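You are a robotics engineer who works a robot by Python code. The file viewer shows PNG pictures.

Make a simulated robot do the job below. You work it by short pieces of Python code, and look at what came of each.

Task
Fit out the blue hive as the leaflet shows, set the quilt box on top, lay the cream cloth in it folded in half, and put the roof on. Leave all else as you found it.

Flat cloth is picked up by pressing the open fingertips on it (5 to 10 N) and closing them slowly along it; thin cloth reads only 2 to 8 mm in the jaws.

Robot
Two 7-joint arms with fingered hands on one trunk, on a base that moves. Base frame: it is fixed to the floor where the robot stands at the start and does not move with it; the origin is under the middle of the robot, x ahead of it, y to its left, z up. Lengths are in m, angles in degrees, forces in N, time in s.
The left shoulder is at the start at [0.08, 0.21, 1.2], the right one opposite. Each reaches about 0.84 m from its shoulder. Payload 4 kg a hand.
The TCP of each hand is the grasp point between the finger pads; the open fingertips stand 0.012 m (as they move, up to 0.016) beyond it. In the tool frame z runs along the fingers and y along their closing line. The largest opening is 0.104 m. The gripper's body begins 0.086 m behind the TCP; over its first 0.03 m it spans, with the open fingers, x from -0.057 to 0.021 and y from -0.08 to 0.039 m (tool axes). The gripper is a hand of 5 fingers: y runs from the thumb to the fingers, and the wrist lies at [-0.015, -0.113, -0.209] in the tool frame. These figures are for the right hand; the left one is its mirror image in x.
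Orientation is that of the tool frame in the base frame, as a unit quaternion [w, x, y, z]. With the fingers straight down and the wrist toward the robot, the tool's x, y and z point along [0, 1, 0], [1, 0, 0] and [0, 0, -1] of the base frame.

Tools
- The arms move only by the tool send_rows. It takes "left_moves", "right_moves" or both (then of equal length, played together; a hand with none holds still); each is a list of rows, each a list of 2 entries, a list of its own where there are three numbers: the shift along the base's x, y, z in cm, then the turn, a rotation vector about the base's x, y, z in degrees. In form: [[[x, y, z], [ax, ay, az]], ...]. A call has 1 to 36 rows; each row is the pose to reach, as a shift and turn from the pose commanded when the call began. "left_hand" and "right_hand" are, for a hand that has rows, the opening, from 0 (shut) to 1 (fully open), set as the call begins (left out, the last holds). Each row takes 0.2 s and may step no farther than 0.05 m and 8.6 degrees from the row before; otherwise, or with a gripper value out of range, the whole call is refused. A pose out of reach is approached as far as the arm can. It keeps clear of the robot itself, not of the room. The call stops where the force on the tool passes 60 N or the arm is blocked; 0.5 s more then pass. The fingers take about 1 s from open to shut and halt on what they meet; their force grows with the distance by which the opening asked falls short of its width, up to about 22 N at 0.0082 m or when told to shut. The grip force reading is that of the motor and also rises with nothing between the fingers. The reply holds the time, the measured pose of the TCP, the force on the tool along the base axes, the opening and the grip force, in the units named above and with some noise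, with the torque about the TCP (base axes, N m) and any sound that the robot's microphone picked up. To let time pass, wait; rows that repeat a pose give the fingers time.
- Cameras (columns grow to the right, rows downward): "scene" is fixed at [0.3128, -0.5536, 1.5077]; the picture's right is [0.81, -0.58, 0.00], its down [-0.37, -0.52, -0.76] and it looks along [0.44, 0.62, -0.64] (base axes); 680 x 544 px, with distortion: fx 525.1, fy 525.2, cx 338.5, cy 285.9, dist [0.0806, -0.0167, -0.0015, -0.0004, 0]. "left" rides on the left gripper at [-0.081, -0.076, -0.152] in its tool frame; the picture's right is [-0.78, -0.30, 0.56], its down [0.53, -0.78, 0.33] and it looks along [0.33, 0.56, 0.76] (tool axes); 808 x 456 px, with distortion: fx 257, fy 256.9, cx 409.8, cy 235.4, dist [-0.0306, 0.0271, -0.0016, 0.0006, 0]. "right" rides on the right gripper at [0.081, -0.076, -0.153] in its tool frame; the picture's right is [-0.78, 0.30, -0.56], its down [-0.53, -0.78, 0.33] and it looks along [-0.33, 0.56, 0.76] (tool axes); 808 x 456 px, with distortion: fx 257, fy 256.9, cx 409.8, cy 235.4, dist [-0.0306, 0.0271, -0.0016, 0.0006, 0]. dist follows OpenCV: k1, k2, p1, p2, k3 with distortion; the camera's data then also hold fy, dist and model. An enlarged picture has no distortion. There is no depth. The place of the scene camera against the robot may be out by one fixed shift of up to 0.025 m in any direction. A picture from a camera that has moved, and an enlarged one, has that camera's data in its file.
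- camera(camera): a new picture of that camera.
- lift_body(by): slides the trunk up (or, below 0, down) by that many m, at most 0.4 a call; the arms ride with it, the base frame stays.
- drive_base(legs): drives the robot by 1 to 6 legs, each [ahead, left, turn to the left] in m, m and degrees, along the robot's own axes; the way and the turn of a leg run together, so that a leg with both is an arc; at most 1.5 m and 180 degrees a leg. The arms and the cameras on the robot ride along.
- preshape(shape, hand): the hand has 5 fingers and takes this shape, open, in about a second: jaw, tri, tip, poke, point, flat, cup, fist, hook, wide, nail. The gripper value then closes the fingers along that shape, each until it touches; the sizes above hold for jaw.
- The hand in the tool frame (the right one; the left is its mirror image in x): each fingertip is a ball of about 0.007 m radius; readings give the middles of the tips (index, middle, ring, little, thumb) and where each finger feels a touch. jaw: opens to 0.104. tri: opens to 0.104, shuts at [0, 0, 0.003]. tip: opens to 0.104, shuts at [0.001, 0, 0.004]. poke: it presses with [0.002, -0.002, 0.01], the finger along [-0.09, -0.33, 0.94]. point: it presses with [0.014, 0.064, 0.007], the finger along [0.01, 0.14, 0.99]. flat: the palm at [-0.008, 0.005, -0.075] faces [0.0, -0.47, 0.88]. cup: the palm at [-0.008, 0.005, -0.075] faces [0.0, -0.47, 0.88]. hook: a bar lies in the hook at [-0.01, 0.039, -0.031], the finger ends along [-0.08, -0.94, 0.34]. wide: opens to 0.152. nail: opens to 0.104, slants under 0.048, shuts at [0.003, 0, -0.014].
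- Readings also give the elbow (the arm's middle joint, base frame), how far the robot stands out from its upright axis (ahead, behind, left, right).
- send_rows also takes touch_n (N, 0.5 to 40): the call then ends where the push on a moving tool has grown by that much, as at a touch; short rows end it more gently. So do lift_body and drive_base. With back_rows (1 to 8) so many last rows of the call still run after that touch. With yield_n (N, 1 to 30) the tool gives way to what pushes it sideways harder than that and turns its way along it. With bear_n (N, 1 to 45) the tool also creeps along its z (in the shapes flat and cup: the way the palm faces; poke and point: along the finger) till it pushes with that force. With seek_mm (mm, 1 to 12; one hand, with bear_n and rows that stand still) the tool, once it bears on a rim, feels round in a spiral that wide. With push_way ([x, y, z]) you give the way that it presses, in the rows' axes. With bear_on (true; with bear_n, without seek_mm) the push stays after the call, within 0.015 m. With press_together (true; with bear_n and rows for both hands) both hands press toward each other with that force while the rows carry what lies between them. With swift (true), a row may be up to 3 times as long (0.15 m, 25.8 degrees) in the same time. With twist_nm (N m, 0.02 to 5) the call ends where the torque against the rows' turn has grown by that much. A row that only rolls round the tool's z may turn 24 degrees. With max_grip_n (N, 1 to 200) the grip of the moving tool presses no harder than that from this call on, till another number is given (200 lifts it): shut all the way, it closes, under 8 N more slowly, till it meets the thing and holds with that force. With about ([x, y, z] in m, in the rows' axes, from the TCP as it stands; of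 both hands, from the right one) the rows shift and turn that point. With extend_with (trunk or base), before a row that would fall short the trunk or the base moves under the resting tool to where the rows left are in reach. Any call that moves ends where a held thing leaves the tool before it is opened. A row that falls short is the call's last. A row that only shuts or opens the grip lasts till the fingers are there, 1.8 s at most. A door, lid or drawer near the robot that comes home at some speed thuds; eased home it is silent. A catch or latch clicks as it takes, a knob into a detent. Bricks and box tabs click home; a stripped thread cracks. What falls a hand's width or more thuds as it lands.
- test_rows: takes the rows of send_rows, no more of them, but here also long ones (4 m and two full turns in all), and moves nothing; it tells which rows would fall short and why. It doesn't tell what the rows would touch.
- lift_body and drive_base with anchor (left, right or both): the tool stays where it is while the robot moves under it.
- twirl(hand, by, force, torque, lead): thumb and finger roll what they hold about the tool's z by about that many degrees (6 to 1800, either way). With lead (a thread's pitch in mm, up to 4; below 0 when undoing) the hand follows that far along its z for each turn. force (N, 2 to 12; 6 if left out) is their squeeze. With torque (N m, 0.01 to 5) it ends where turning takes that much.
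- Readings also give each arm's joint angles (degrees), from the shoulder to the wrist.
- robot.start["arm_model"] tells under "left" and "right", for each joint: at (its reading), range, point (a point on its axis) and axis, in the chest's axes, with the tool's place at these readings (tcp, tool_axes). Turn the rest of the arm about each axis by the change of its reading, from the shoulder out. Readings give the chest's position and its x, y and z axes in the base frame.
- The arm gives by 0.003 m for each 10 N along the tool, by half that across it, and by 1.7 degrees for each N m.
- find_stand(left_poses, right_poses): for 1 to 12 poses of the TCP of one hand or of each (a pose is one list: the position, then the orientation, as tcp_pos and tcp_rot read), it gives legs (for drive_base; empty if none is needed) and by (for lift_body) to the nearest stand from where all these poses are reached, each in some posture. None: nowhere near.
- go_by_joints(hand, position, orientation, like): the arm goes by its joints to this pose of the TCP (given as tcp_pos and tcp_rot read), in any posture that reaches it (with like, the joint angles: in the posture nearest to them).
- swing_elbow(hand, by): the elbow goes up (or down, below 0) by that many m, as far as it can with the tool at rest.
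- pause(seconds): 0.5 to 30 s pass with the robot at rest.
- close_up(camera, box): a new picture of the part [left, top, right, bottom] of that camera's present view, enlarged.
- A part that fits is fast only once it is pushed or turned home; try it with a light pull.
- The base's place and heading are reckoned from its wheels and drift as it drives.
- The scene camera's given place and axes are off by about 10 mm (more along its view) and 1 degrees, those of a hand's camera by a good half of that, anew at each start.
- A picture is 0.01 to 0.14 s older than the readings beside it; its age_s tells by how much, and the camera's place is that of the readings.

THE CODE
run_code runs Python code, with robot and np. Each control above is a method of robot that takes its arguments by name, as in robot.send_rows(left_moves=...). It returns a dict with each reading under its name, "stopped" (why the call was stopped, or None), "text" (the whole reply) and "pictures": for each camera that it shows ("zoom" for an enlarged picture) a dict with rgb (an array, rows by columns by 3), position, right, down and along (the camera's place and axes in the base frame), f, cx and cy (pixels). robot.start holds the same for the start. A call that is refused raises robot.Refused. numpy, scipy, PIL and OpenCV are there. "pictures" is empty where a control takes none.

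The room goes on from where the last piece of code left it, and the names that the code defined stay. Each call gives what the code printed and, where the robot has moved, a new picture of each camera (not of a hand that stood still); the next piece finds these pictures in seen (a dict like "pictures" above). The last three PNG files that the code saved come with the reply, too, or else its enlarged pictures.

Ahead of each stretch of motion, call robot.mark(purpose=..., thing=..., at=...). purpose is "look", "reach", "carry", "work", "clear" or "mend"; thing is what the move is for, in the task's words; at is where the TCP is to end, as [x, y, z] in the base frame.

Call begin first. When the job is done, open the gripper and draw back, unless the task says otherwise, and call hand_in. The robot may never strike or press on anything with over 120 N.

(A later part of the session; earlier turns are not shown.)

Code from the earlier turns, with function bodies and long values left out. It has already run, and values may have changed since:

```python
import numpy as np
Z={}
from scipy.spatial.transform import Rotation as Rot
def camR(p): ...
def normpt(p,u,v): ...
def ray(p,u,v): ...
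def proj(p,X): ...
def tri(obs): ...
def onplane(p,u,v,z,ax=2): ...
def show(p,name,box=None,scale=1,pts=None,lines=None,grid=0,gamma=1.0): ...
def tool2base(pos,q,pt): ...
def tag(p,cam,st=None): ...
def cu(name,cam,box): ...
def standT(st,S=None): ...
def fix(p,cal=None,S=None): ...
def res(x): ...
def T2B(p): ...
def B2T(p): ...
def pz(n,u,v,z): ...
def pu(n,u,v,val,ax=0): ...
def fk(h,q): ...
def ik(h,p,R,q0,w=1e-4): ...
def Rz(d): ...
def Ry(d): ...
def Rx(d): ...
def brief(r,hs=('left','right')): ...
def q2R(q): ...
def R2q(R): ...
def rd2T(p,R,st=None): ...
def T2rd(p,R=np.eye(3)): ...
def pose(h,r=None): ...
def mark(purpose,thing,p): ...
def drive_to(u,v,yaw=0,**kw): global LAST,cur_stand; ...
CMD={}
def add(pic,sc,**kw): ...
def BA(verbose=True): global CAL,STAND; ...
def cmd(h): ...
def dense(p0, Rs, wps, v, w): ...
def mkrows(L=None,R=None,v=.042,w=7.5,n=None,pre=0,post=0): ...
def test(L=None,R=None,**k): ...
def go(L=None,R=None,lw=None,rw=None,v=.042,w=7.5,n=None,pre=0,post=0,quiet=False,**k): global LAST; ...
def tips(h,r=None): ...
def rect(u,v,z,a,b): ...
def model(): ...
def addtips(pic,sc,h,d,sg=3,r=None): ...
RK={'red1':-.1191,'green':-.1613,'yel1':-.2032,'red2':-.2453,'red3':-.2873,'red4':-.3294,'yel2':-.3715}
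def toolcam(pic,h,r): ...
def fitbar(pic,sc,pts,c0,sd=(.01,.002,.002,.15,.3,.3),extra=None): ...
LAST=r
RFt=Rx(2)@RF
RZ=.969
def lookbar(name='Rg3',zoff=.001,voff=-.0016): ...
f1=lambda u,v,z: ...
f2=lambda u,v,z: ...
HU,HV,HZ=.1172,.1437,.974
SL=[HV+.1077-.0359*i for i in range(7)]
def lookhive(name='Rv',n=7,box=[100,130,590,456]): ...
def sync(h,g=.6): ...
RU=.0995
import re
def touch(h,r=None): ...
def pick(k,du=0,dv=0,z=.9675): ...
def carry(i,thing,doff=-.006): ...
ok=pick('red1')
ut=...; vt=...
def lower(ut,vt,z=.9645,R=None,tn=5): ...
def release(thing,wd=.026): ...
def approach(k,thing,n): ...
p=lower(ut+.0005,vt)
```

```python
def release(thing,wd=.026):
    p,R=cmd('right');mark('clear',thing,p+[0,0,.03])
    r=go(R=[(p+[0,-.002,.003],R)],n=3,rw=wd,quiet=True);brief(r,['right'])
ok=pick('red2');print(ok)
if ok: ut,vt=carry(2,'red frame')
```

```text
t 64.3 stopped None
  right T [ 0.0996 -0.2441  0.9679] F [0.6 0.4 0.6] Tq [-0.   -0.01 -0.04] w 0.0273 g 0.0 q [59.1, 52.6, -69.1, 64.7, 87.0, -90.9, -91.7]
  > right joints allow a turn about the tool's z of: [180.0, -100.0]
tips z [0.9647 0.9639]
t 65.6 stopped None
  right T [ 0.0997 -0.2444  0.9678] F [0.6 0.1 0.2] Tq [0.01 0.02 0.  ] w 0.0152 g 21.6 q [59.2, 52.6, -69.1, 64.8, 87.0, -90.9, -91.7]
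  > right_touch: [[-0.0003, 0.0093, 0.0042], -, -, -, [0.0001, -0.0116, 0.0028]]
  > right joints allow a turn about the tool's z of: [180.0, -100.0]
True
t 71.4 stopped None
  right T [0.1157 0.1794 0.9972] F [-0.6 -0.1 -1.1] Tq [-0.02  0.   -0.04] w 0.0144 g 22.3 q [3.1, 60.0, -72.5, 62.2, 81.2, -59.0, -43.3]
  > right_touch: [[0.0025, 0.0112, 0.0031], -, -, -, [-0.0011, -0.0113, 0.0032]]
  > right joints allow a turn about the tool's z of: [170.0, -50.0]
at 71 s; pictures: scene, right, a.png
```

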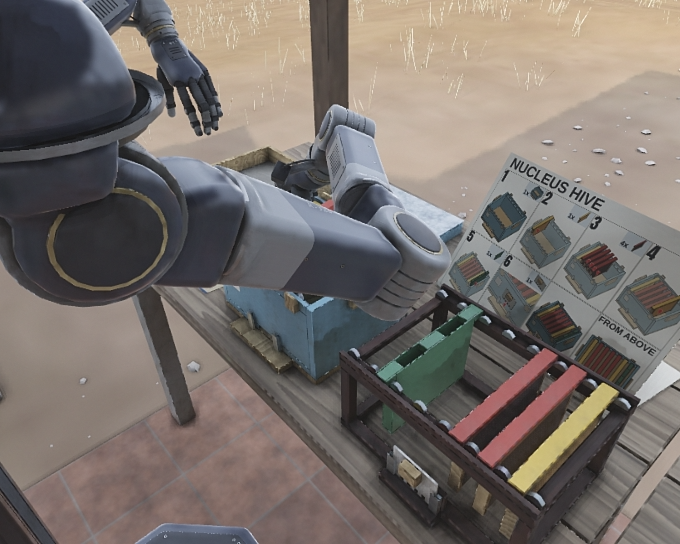

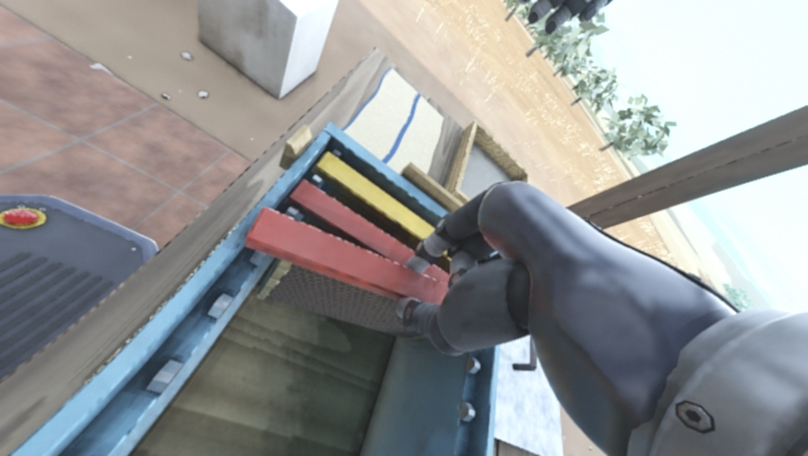

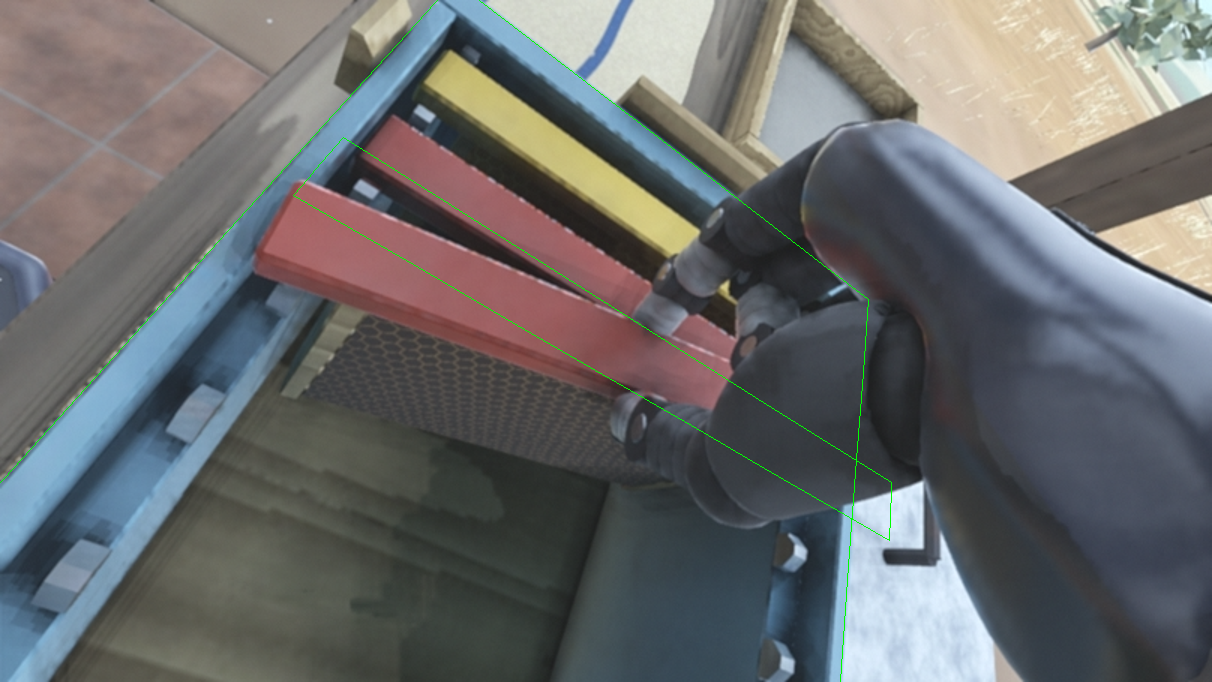

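```python
def barpose(pic,sc,fl,frr,edge,z):
    f=lambda q:pz(pic,(q[0]+.5)/sc-.5,(q[1]+.5)/sc-.5,z)
    a,b,c=f(fl),f(frr),f(edge);d=(c-a)/np.linalg.norm(c-a);n=np.array([-d[1],d[0],0])
    ctr=a+d*.106-n*.0105
    print('near',a,b,'yaw',np.degrees(np.arctan2(d[1],d[0])).round(2),'centre',ctr);return ctr,np.degrees(np.arctan2(d[1],d[0]))
p,R=pose('right');print(p,np.array(LAST['right_fingertips'])[[0,4]])
ctr,yw=barpose('Rg3',1.5,(303,181),(256,246),(725,362),p[2]+.001)
print(pz('Rg3',283/1.5,394/1.5,p[2]-.137),pz('Rg3',298/1.5,399/1.5,p[2]-.137),pz('Rg3',640/1.5,489/1.5,p[2]-.137))
```

```text
[0.1157 0.1794 0.9972] [[ 0.0023  0.0154  0.0043]
 [-0.0022 -0.0147  0.0033]]
near [0.0106 0.1742 0.9982] [0.012  0.1553 0.9982] yaw 9.2 centre [0.1169 0.1808 0.9982]
[0.033  0.1574 0.8602] [0.0388 0.1581 0.8602] [0.2054 0.1884 0.8602]
at 71 s; pictures: none, as the robot has not moved
```

```python
def straighten(i,ctr,yw,z):
    p,R=pose('right');dR=Rz(-yw)
    t=np.array([HU,SL[i]-.0003,0])+dR@(p-ctr);t[2]=z
    r=go(R=[(t,dR@R)],v=.012,w=3.5);sync('right',.5)
    cu('Rg3','right',[200,130,590,420]);p,R=pose('right')
    show(fix(Z['Rg3']),'a',scale=1.5,lines=[rect(HU,SL[i],p[2]+.001,.106,.01),rect(HU,HV,HZ,.116,.143)])
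    print(np.array(r['right_fingertips'])[[0,4]]);return t,cmd('right')[1]
t,Rn=straighten(2,ctr,yw,.992)
```

```text
t 72.5 stopped None
  right T [0.115  0.1779 0.9937] F [ 0.5 -0.2 -1.3] Tq [-0.01  0.    0.  ] w 0.0144 g 21.6 q [5.6, 58.1, -74.6, 67.4, 73.0, -54.8, -29.6]
  > right_touch: [[-0.0003, 0.0116, 0.0042], -, -, -, [0.0008, -0.0108, 0.0033]]
  > right joints allow a turn about the tool's z of: [160.0, -60.0]
[[ 0.      0.0151  0.004 ]
 [ 0.0008 -0.0157  0.0032]]
at 73 s; pictures: scene, right, a.png
```

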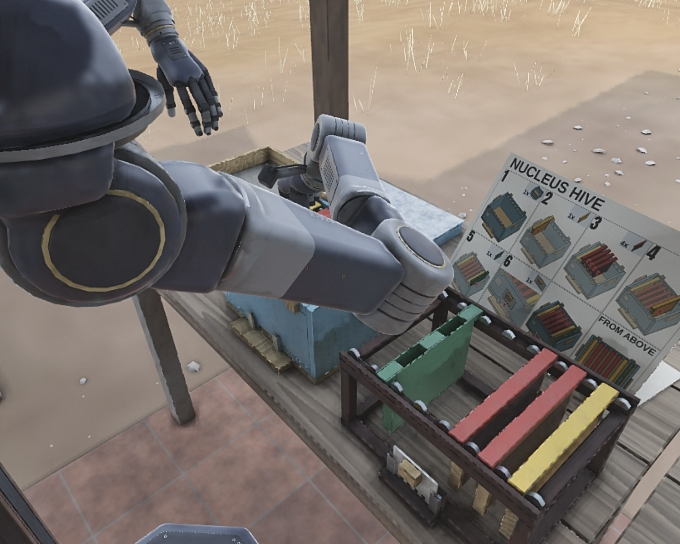

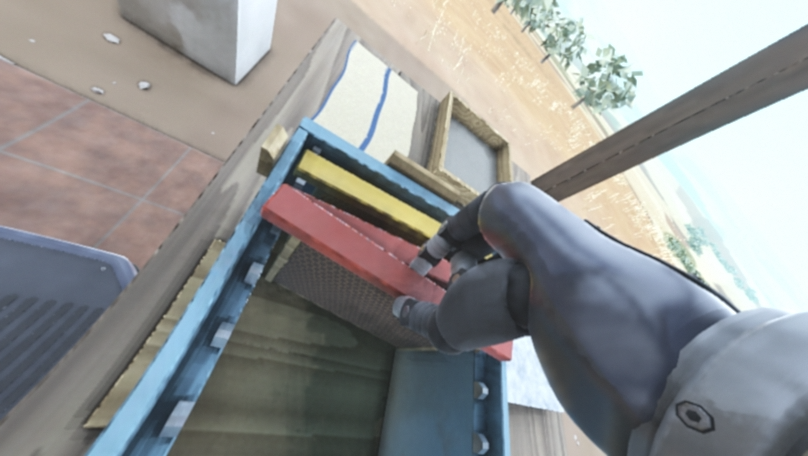

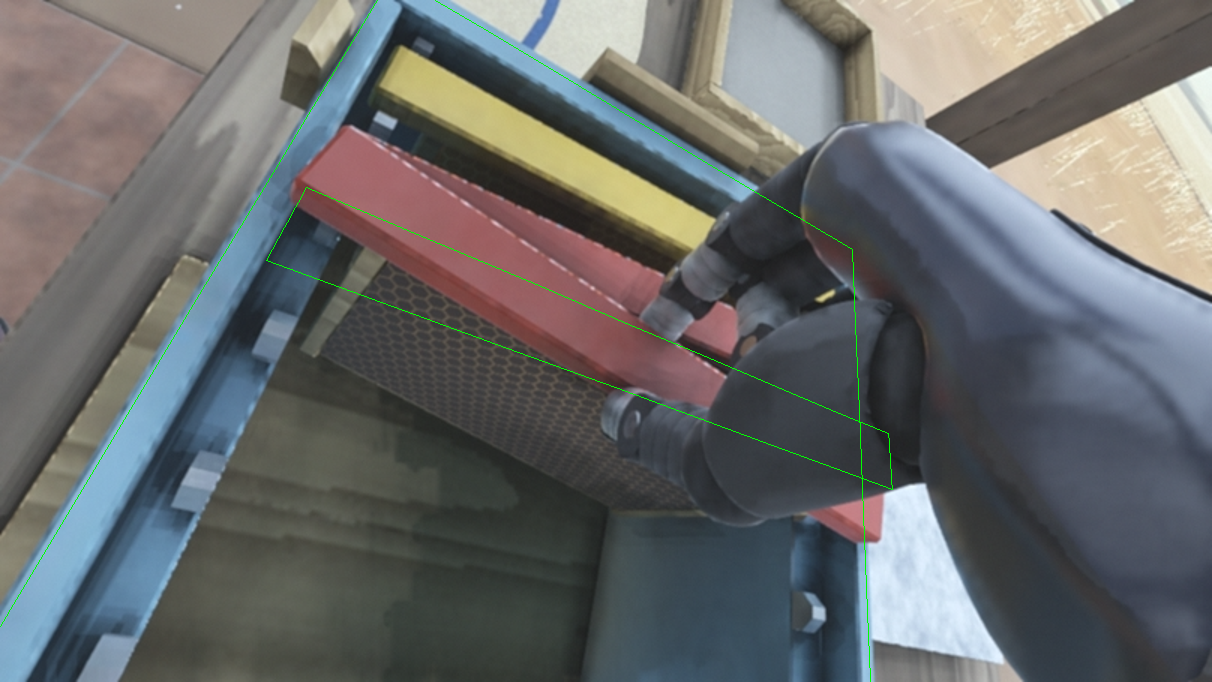

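```python
cu('Rg3b','right',[200,130,590,420])
print(np.abs(Z['Rg3b']['rgb'].astype(int)-Z['Rg3']['rgb']).mean())
p,R=pose('right')
ctr,yw=barpose('Rg3b',1.5,(349,125),(294,184),(725,377),p[2]+.001)
show(Z['Rg3b'],'b',scale=1.5)
```

```text
3.529121785804954
near [0.0127 0.2106 0.9947] [0.0086 0.1892 0.9947] yaw -11.02 centre [0.1147 0.18   0.9947]
at 73 s; pictures: b.png
```

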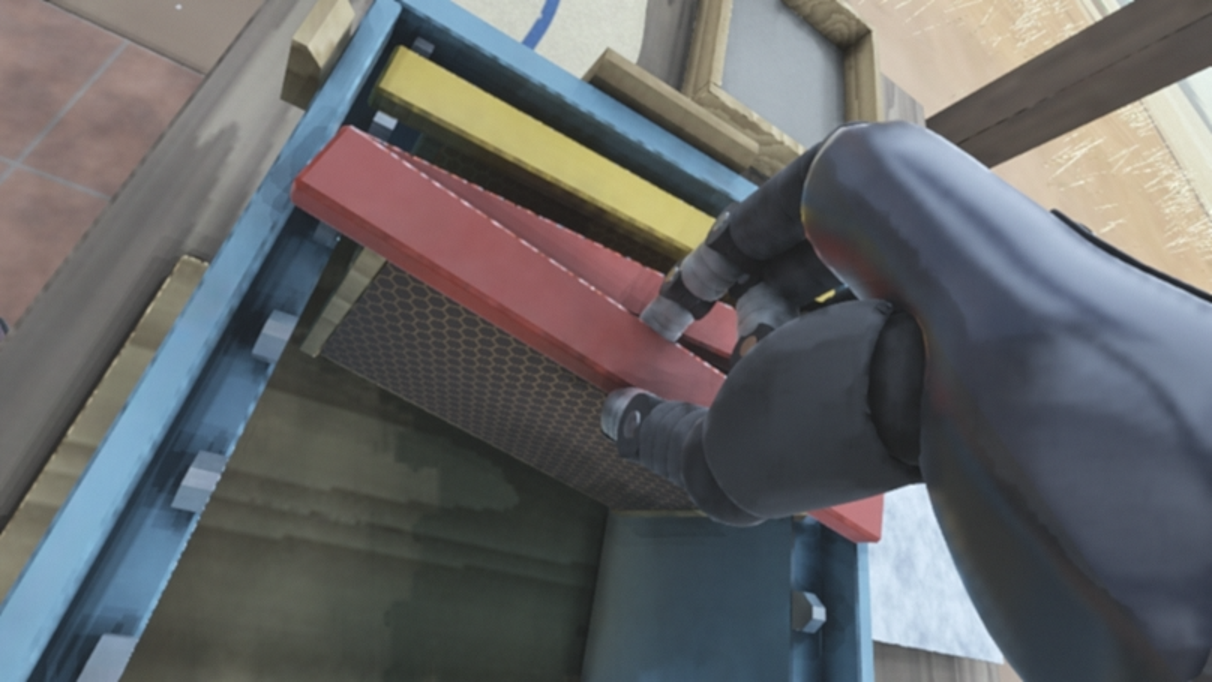

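```python
r=go(R=[((HU+.0005,SL[2]-.0008,.992),RFt)],v=.012,w=2.5,max_grip_n=10,post=1);sync('right',.5)
def lookslot(i):
    cu('Rg3','right',[200,130,590,420]);p,R=pose('right')
    show(fix(Z['Rg3']),'a',scale=1.5,lines=[rect(HU,SL[i],p[2]+.001,.106,.01),rect(HU,HV,HZ,.116,.143)])
    print(np.array(LAST['right_fingertips'])[[0,4]])
lookslot(2)
```

```text
t 73.8 stopped None
  right T [0.1173 0.1792 0.9923] F [-0.7 -0.1 -1. ] Tq [0.03 0.02 0.  ] w 0.0157 g 10.5 q [2.5, 59.5, -71.7, 60.8, 80.9, -59.2, -44.3]
  > right_touch: [[0.0002, 0.0128, 0.0039], -, -, -, [-0.0003, -0.0101, 0.0029]]
  > right joints allow a turn about the tool's z of: [170.0, -50.0]
[[ 0.001   0.0165  0.0035]
 [ 0.0012 -0.0146  0.0035]]
at 74 s; pictures: scene, right, a.png
```

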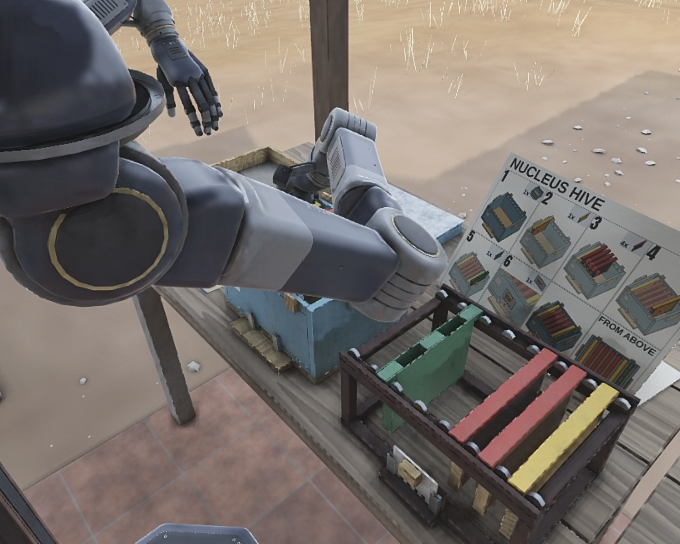

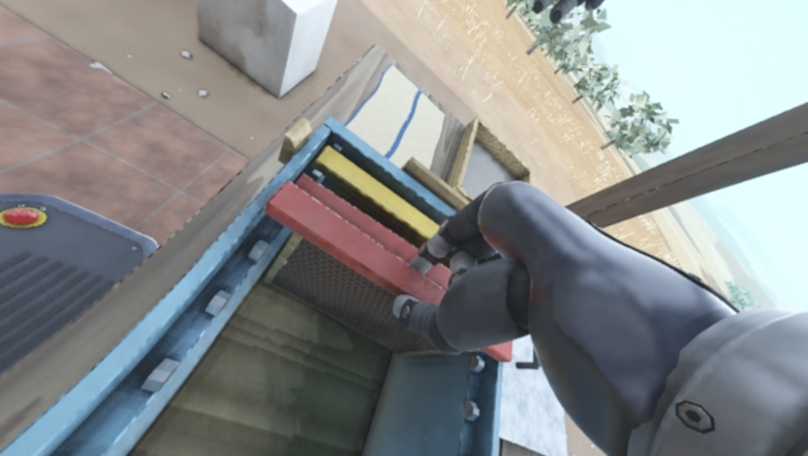

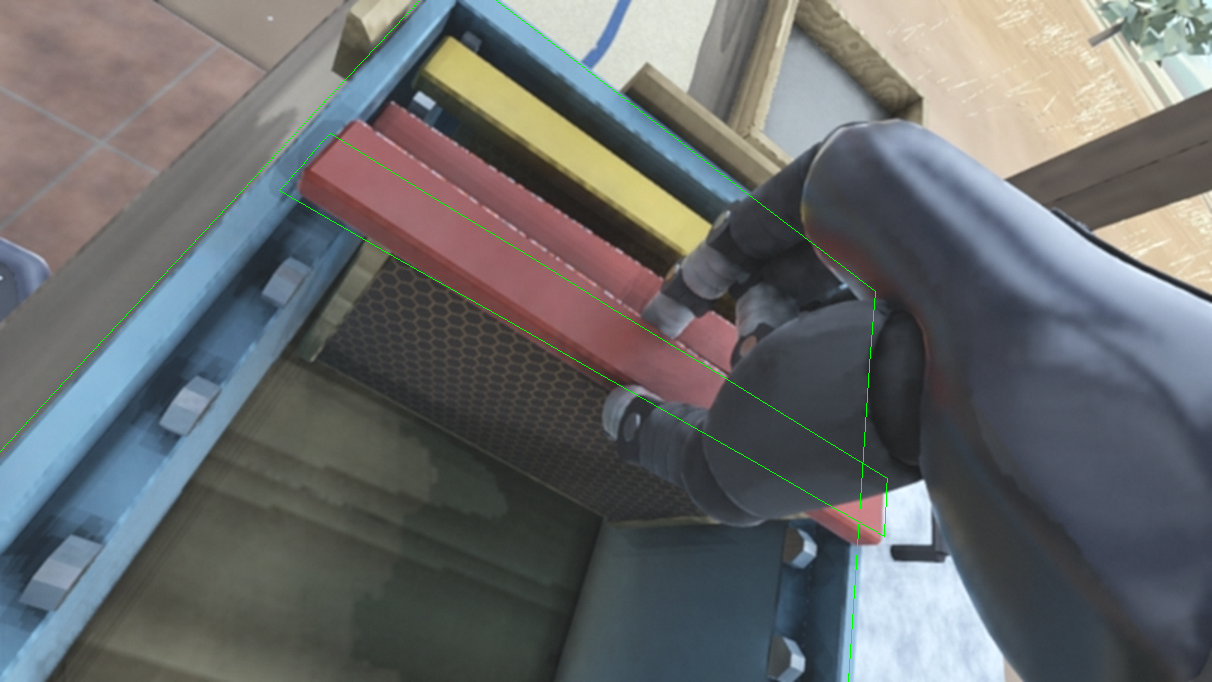

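```python
p,R=pose('right')
ctr,yw=barpose('Rg3',1.5,(357,119),(302,174),(725,375),p[2]+.001)
print(pz('Rg3',882/1.5,534/1.5,p[2]+.001))
def seat(i,ctr,yw,du=0):
    p,R=cmd('right');dR=Rz(-yw)
    t=np.array([HU+du,SL[i]-.0005,0])+dR@(pose('right')[0]-ctr)
    print('target',t[:2]);return lower(t[0],t[1],R=dR@R)
p=seat(2,ctr,yw,.001)
lookslot(2)
```

```text
near [0.0137 0.1973 0.9933] [0.0124 0.1761 0.9933] yaw -2.97 centre [0.119  0.1813 0.9933]
[0.222  0.1699 0.9933]
target [0.1166 0.1768]
t 75.9 stopped stopped in row 4 (right hand): the force on the tool changed by as much as was asked; the commanded pose now lies on the row's line, as far along as the tool got
  right T [0.1175 0.1778 0.968 ] F [ 0.1  0.6 -0.3] Tq [ 0.01 -0.03 -0.04] w 0.0163 g 9.7 q [1.0, 57.5, -70.7, 56.3, 82.7, -59.1, -52.0]
  > right_touch: [[0.0006, 0.0113, 0.0041], -, -, -, [0.0011, -0.0099, 0.0033]]
  > right joints allow a turn about the tool's z of: [170.0, -40.0]
  > stopped in row 4 (right hand): the force on the tool changed by as much as was asked; the commanded pose now lies on the row's line, as far along as the tool got
[[ 0.001   0.0152  0.0036]
 [ 0.0001 -0.0163  0.0022]]
at 76 s; pictures: scene, right, a.png
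```

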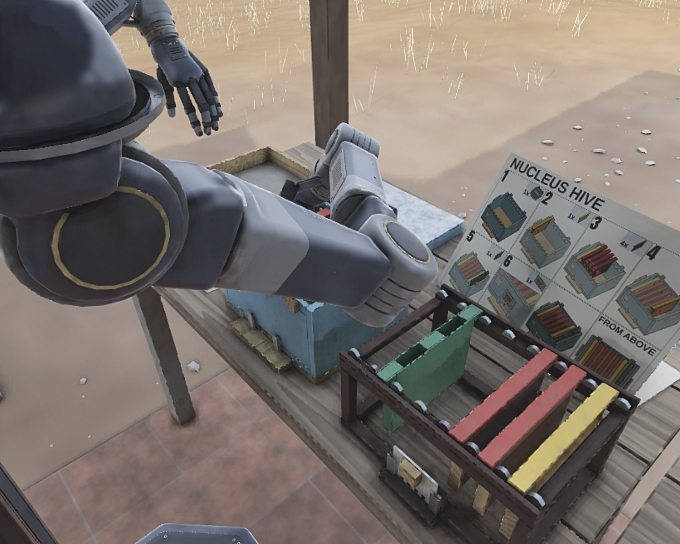

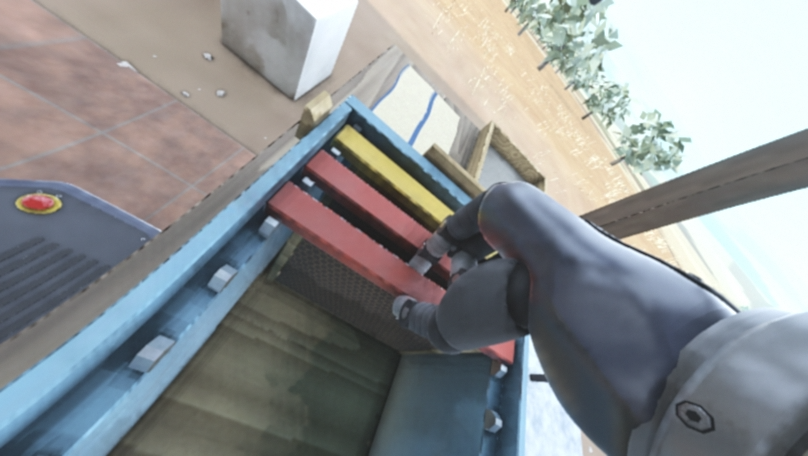

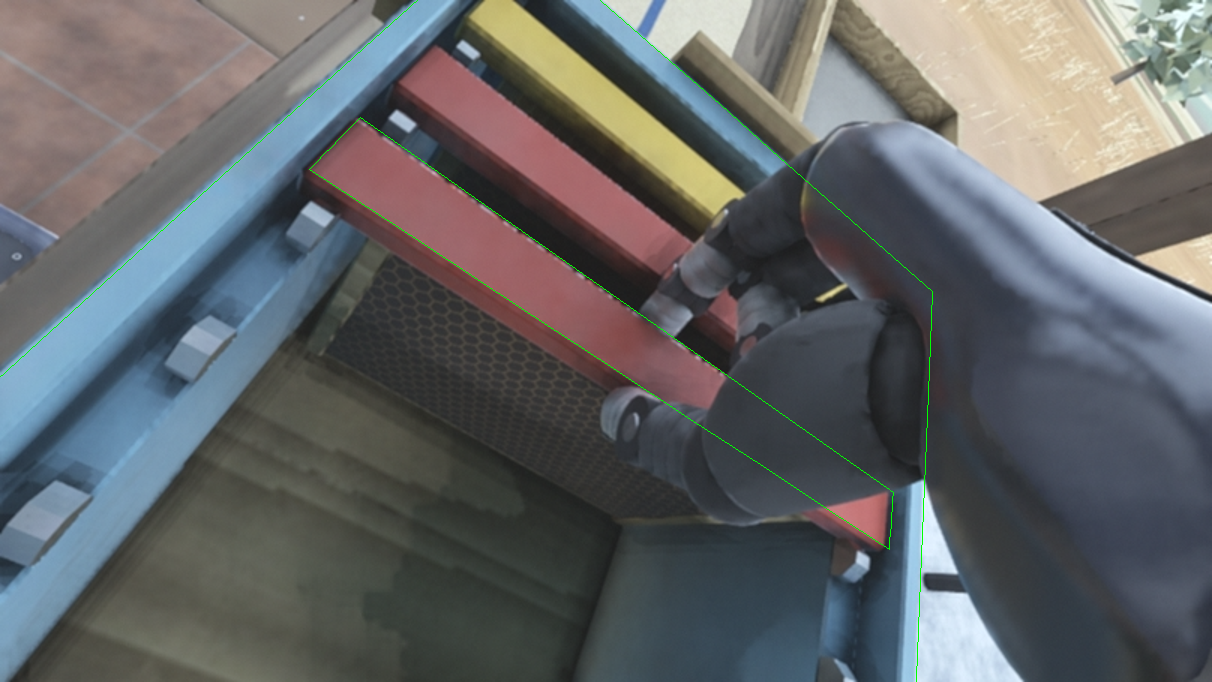

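```python
release('red frame');approach('red3','red frame',3)
ok=pick('red3');print(ok)
if ok: ut,vt=carry(3,'red frame',doff=-.008)
```

```text
t 77.5 stopped None
  right T [0.1167 0.1756 0.97  ] F [0.4 0.5 0. ] Tq [-0.   -0.01  0.05] w 0.027 g 0.0 q [1.6, 57.5, -70.7, 57.2, 82.5, -59.5, -51.6]
  > right_touch: [[0.0025, 0.0303, 0.003], -, -, -, -]
  > right joints allow a turn about the tool's z of: [170.0, -50.0]
t 82.0 stopped None
  right T [ 0.0993 -0.2873  0.9847] F [ 0.1  0.7 -0.4] Tq [0.02 0.02 0.  ] w 0.0244 g 0.1 q [61.4, 57.6, -70.1, 60.8, 91.3, -93.3, -95.7]
  > right joints allow a turn about the tool's z of: [180.0, -90.0]
[[-0.0003  0.0195  0.0051]
 [-0.0003 -0.0209  0.0027]]
t 83.1 stopped None
  right T [ 0.099  -0.2885  0.9669] F [ 0.   0.2 -0.1] Tq [ 0.01 -0.02  0.  ] w 0.0244 g 0.2 q [60.8, 56.1, -70.4, 58.8, 90.2, -92.1, -97.8]
  > right joints allow a turn about the tool's z of: [190.0, -90.0]
tips z [0.9625 0.9635]
t 84.4 stopped None
  right T [ 0.0989 -0.2889  0.9667] F [ 0.4 -0.6  1. ] Tq [-0.02 -0.01  0.  ] w 0.016 g 10.0 q [60.8, 56.1, -70.4, 58.8, 90.2, -92.0, -97.8]
  > right_touch: [[-0.0006, 0.0102, 0.0042], -, -, -, [-0.0004, -0.0121, 0.0025]]
  > right joints allow a turn about the tool's z of: [190.0, -90.0]
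True
t 90.2 stopped None
  right T [0.1164 0.1439 0.9984] F [-0.4 -0.3 -0.7] Tq [-0.01  0.   -0.01] w 0.0152 g 9.7 q [10.2, 60.2, -76.3, 66.8, 83.5, -59.6, -44.7]
  > right_touch: [[0.0003, 0.01, 0.0038], -, -, -, [0.0, -0.012, 0.0029]]
  > right joints allow a turn about the tool's z of: [190.0, -60.0]
at 90 s; pictures: scene, right, b.png, a.png
```

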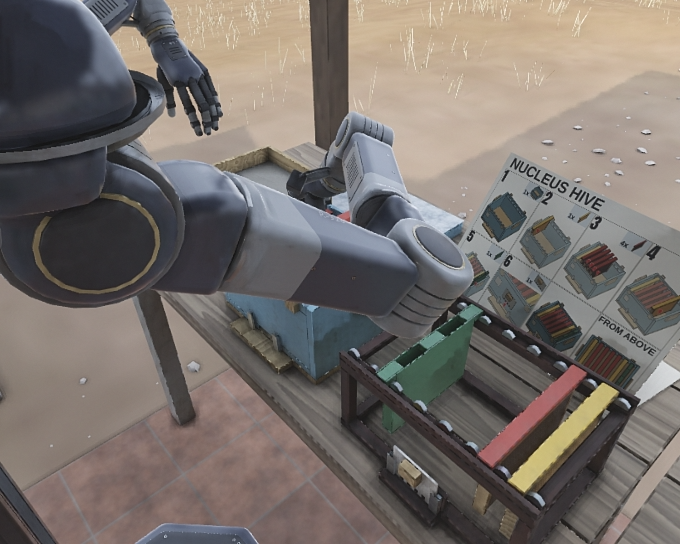

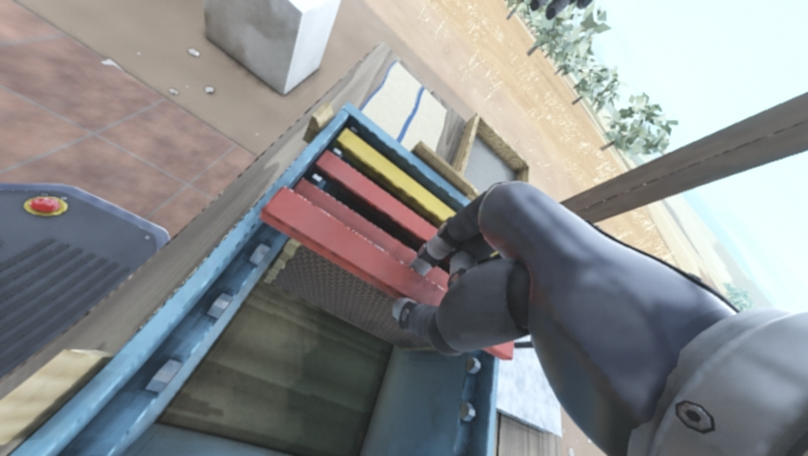

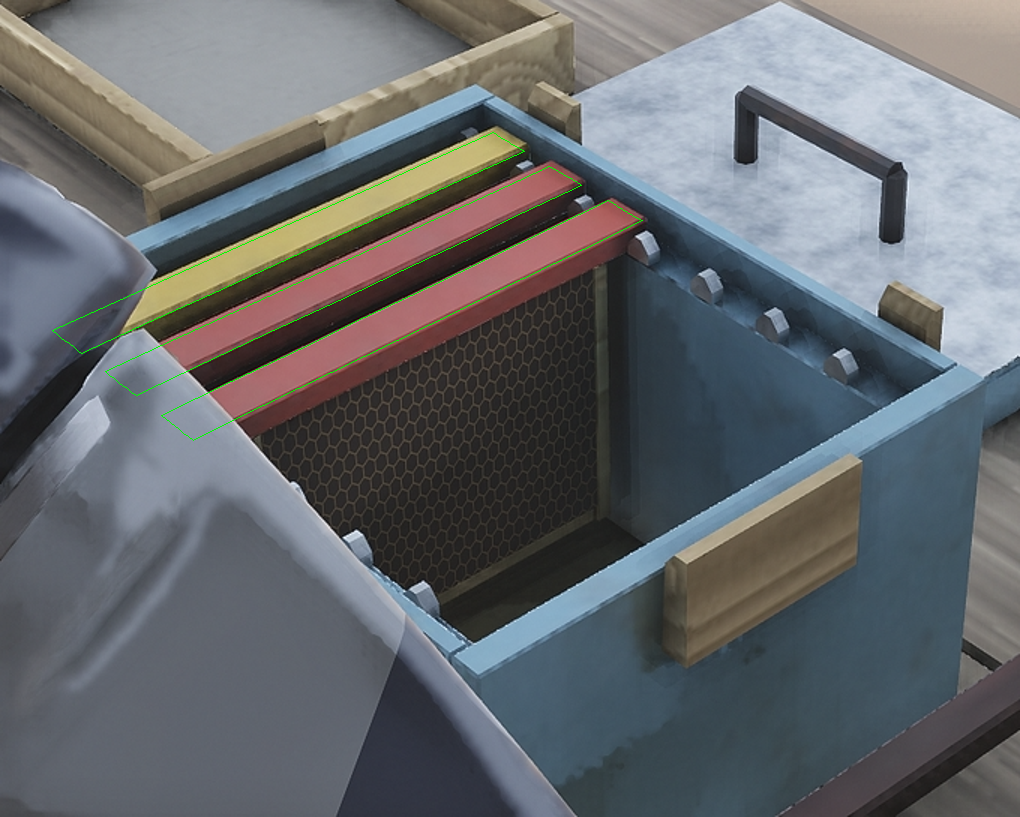

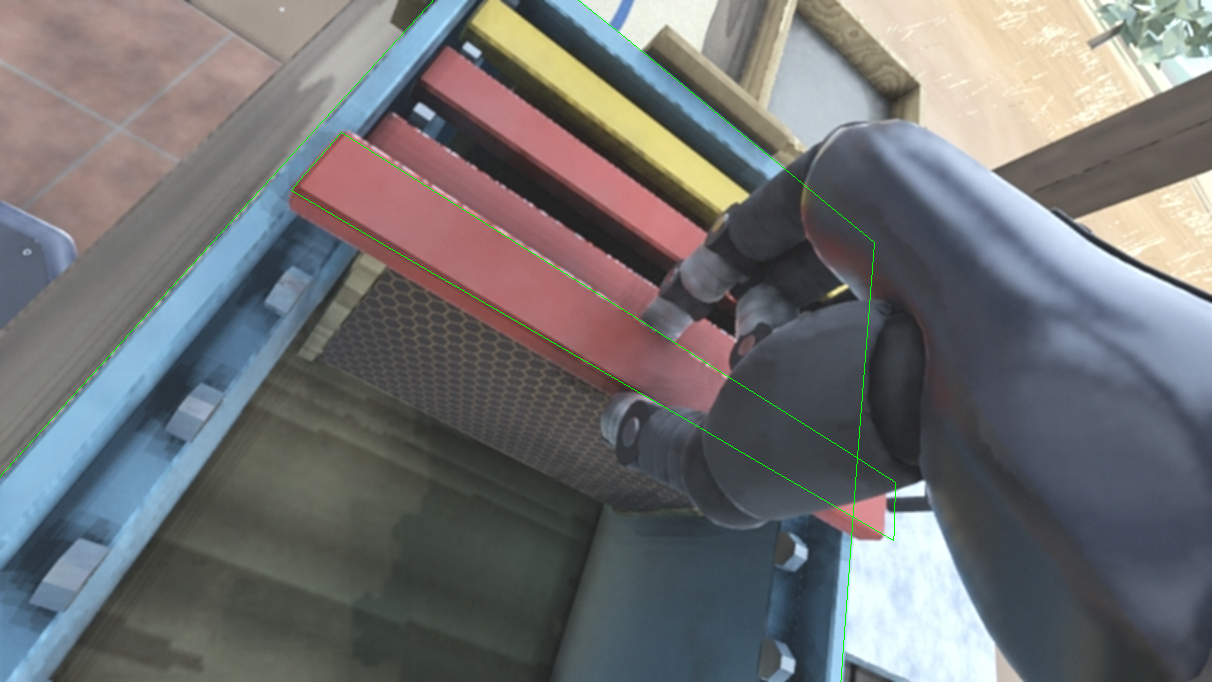

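```python
p=lower(ut+.0003,vt)
if p[2]<.9705:
    release('red frame');approach('red4','red frame',4)
    ok=pick('red4');print(ok)
    if ok: ut,vt=carry(4,'red frame',doff=-.008)
else: lookslot(3)
```

```text
t 92.4 stopped stopped in row 4 (right hand): the force on the tool changed by as much as was asked; the commanded pose now lies on the row's line, as far along as the tool got
  right T [0.1174 0.1437 0.9669] F [-0.3 -1.2 -1.1] Tq [-0.02  0.01 -0.01] w 0.0164 g 9.6 q [9.0, 57.2, -76.1, 63.0, 82.9, -57.4, -48.6]
  > right_touch: [[-0.0003, 0.011, 0.0043], -, -, -, [0.0001, -0.0112, 0.0031]]
  > right joints allow a turn about the tool's z of: [180.0, -60.0]
  > stopped in row 4 (right hand): the force on the tool changed by as much as was asked; the commanded pose now lies on the row's line, as far along as the tool got
t 94.0 stopped None
  right T [0.1175 0.1407 0.9689] F [-0.6 -4.1  0.8] Tq [-0.01  0.03 -0.03] w 0.0265 g 0.1 q [9.6, 57.2, -76.2, 63.7, 82.7, -57.8, -48.3]
  > right_touch: [[0.0004, 0.0272, -0.0008], -, -, -, -]
  > right joints allow a turn about the tool's z of: [180.0, -60.0]
t 98.3 stopped None
  right T [ 0.1012 -0.3293  0.9848] F [-0.2  0.3 -0.6] Tq [-0.01  0.02  0.  ] w 0.0258 g 0.0 q [61.2, 62.3, -72.5, 51.9, 96.1, -94.5, -102.6]
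  > right joints allow a turn about the tool's z of: [190.0, -80.0]
[[-0.0003  0.0216  0.0046]
 [ 0.     -0.0213  0.0028]]
t 99.5 stopped None
  right T [ 0.0987 -0.3276  0.9663] F [-0.4  0.2  0.2] Tq [0.01 0.02 0.01] w 0.0257 g 0.0 q [61.1, 60.6, -73.0, 51.1, 94.7, -93.3, -104.6]
  > right_touch: [-, -, -, -, [-0.0001, -0.0142, 0.0027]]
  > right joints allow a turn about the tool's z of: [200.0, -80.0]
tips z [0.9624 0.9628]
t 100.8 stopped None
  right T [ 0.0987 -0.3278  0.9663] F [ 0.3 -0.1 -0.3] Tq [-0.04  0.01 -0.01] w 0.0141 g 9.9 q [61.1, 60.6, -73.0, 51.1, 94.7, -93.3, -104.6]
  > right_touch: [[0.0011, 0.0084, 0.0044], -, -, -, [0.0004, -0.0131, 0.0033]]
  > right joints allow a turn about the tool's z of: [200.0, -80.0]
True
t 106.8 stopped None
  right T [0.1154 0.1108 0.9971] F [ 0.1 -1.2 -1.7] Tq [0.02 0.02 0.04] w 0.0134 g 9.8 q [16.4, 61.1, -80.0, 70.2, 86.8, -59.7, -47.2]
  > right_touch: [[0.001, 0.0079, 0.0038], -, -, -, [-0.0008, -0.0141, 0.0038]]
  > right joints allow a turn about the tool's z of: [210.0, -80.0]
at 107 s; pictures: scene, right, b.png, a.png
```

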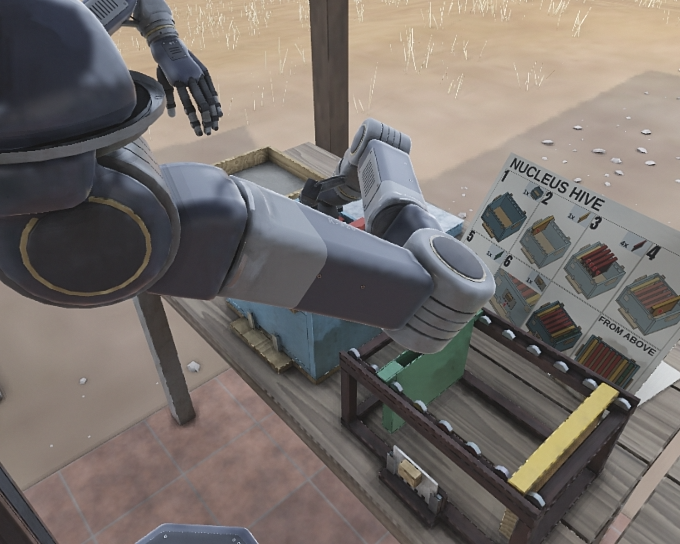

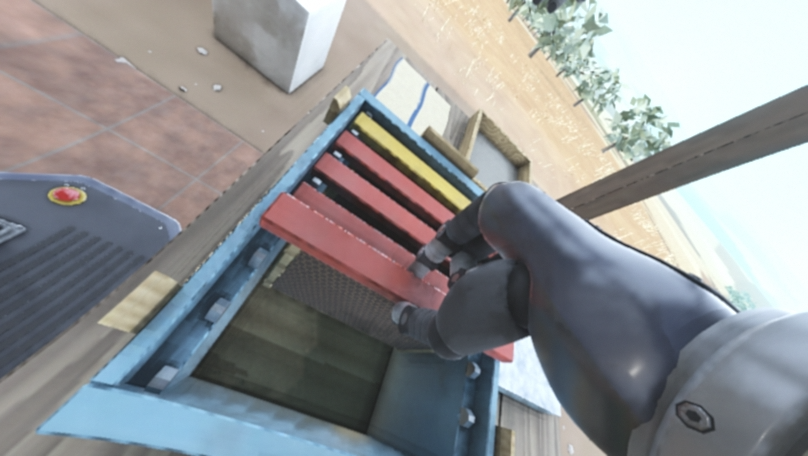

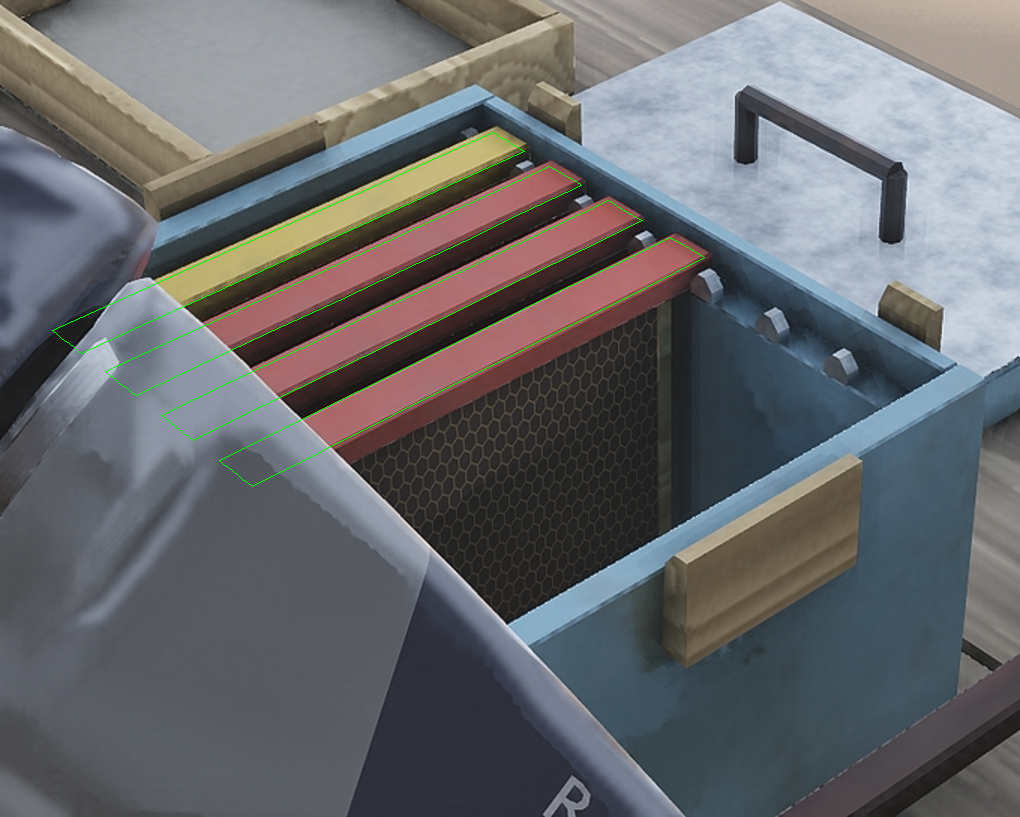

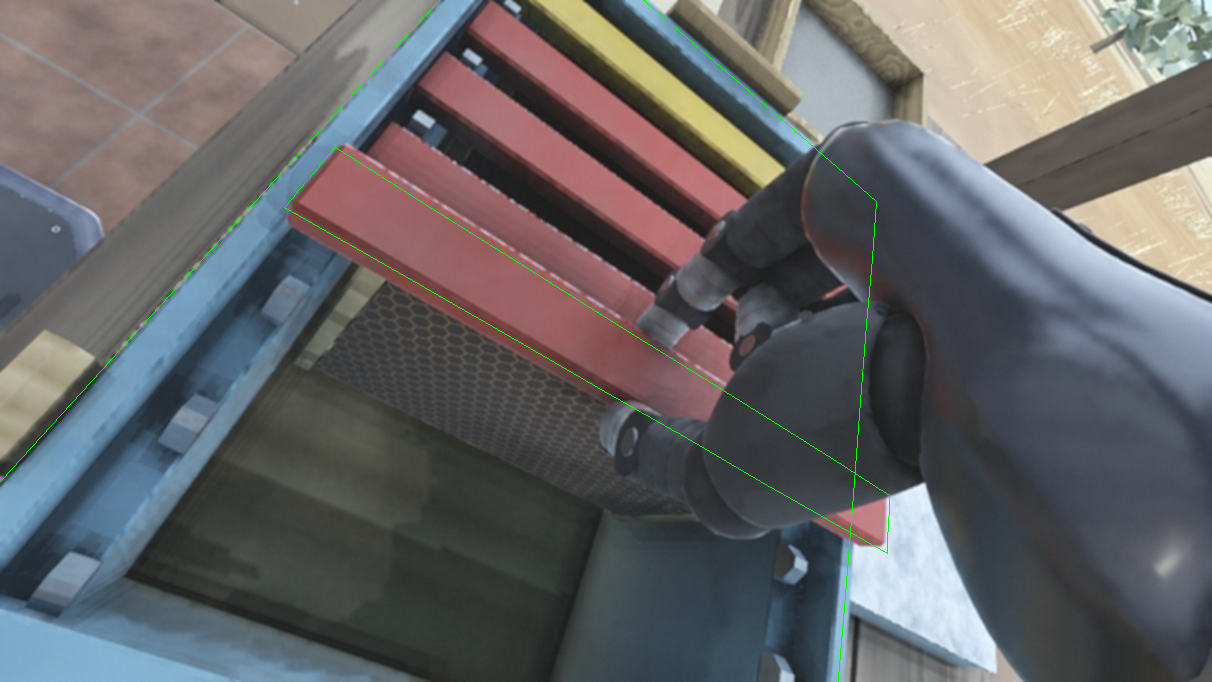

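```python
p=lower(ut+.0003,vt-.0008)
if p[2]<.9705:
    release('red frame');approach('yel2','yellow frame',5)
    p=cmd('right')[0]
    test(R=[((p[0],p[1],.967),RFt,0),((p[0],p[1],1.15),RFt,.04),((HU,SL[5],1.15),RFt,.04)])
else: lookslot(4)
```

```text
t 108.9 stopped stopped in row 4 (right hand): the force on the tool changed by as much as was asked; the commanded pose now lies on the row's line, as far along as the tool got
  right T [0.1172 0.1092 0.9677] F [-0.3  0.8 -0.7] Tq [0.03 0.03 0.04] w 0.0134 g 10.3 q [16.1, 57.7, -80.3, 67.2, 85.7, -57.6, -50.7]
  > right_touch: [[0.0011, 0.0081, 0.0042], -, -, -, [0.0, -0.0138, 0.0029]]
  > right joints allow a turn about the tool's z of: [200.0, -70.0]
  > stopped in row 4 (right hand): the force on the tool changed by as much as was asked; the commanded pose now lies on the row's line, as far along as the tool got
t 110.6 stopped None
  right T [0.1176 0.1054 0.9707] F [-1.2 -5.5 -0.5] Tq [ 0.01 -0.   -0.01] w 0.0267 g 0.0 q [16.8, 57.8, -80.2, 67.9, 85.6, -58.0, -50.4]
  > right_touch: [[0.0011, 0.0288, 0.002], -, -, -, -]
  > right joints allow a turn about the tool's z of: [200.0, -70.0]
t 115.2 stopped None
  right T [ 0.1001 -0.3698  0.9848] F [ 0.6 -0.5  0.6] Tq [ 0.01 -0.02 -0.01] w 0.0272 g 0.0 q [60.4, 66.2, -74.9, 42.7, 99.6, -95.9, -110.1]
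  > right joints allow a turn about the tool's z of: [200.0, -70.0]
[[ 0.0013  0.02    0.0039]
 [-0.0001 -0.0215  0.003 ]]
18 rows: every row is in reach
right fingertips at the last pose, as now bent (base frame): [[0.733, 0.062, 1.147], [0.745, 0.037, 1.197], [0.762, 0.035, 1.206], [0.774, 0.035, 1.212], [0.738, 0.021, 1.146]]
at 115 s; pictures: scene, right, a.png, b.png
```

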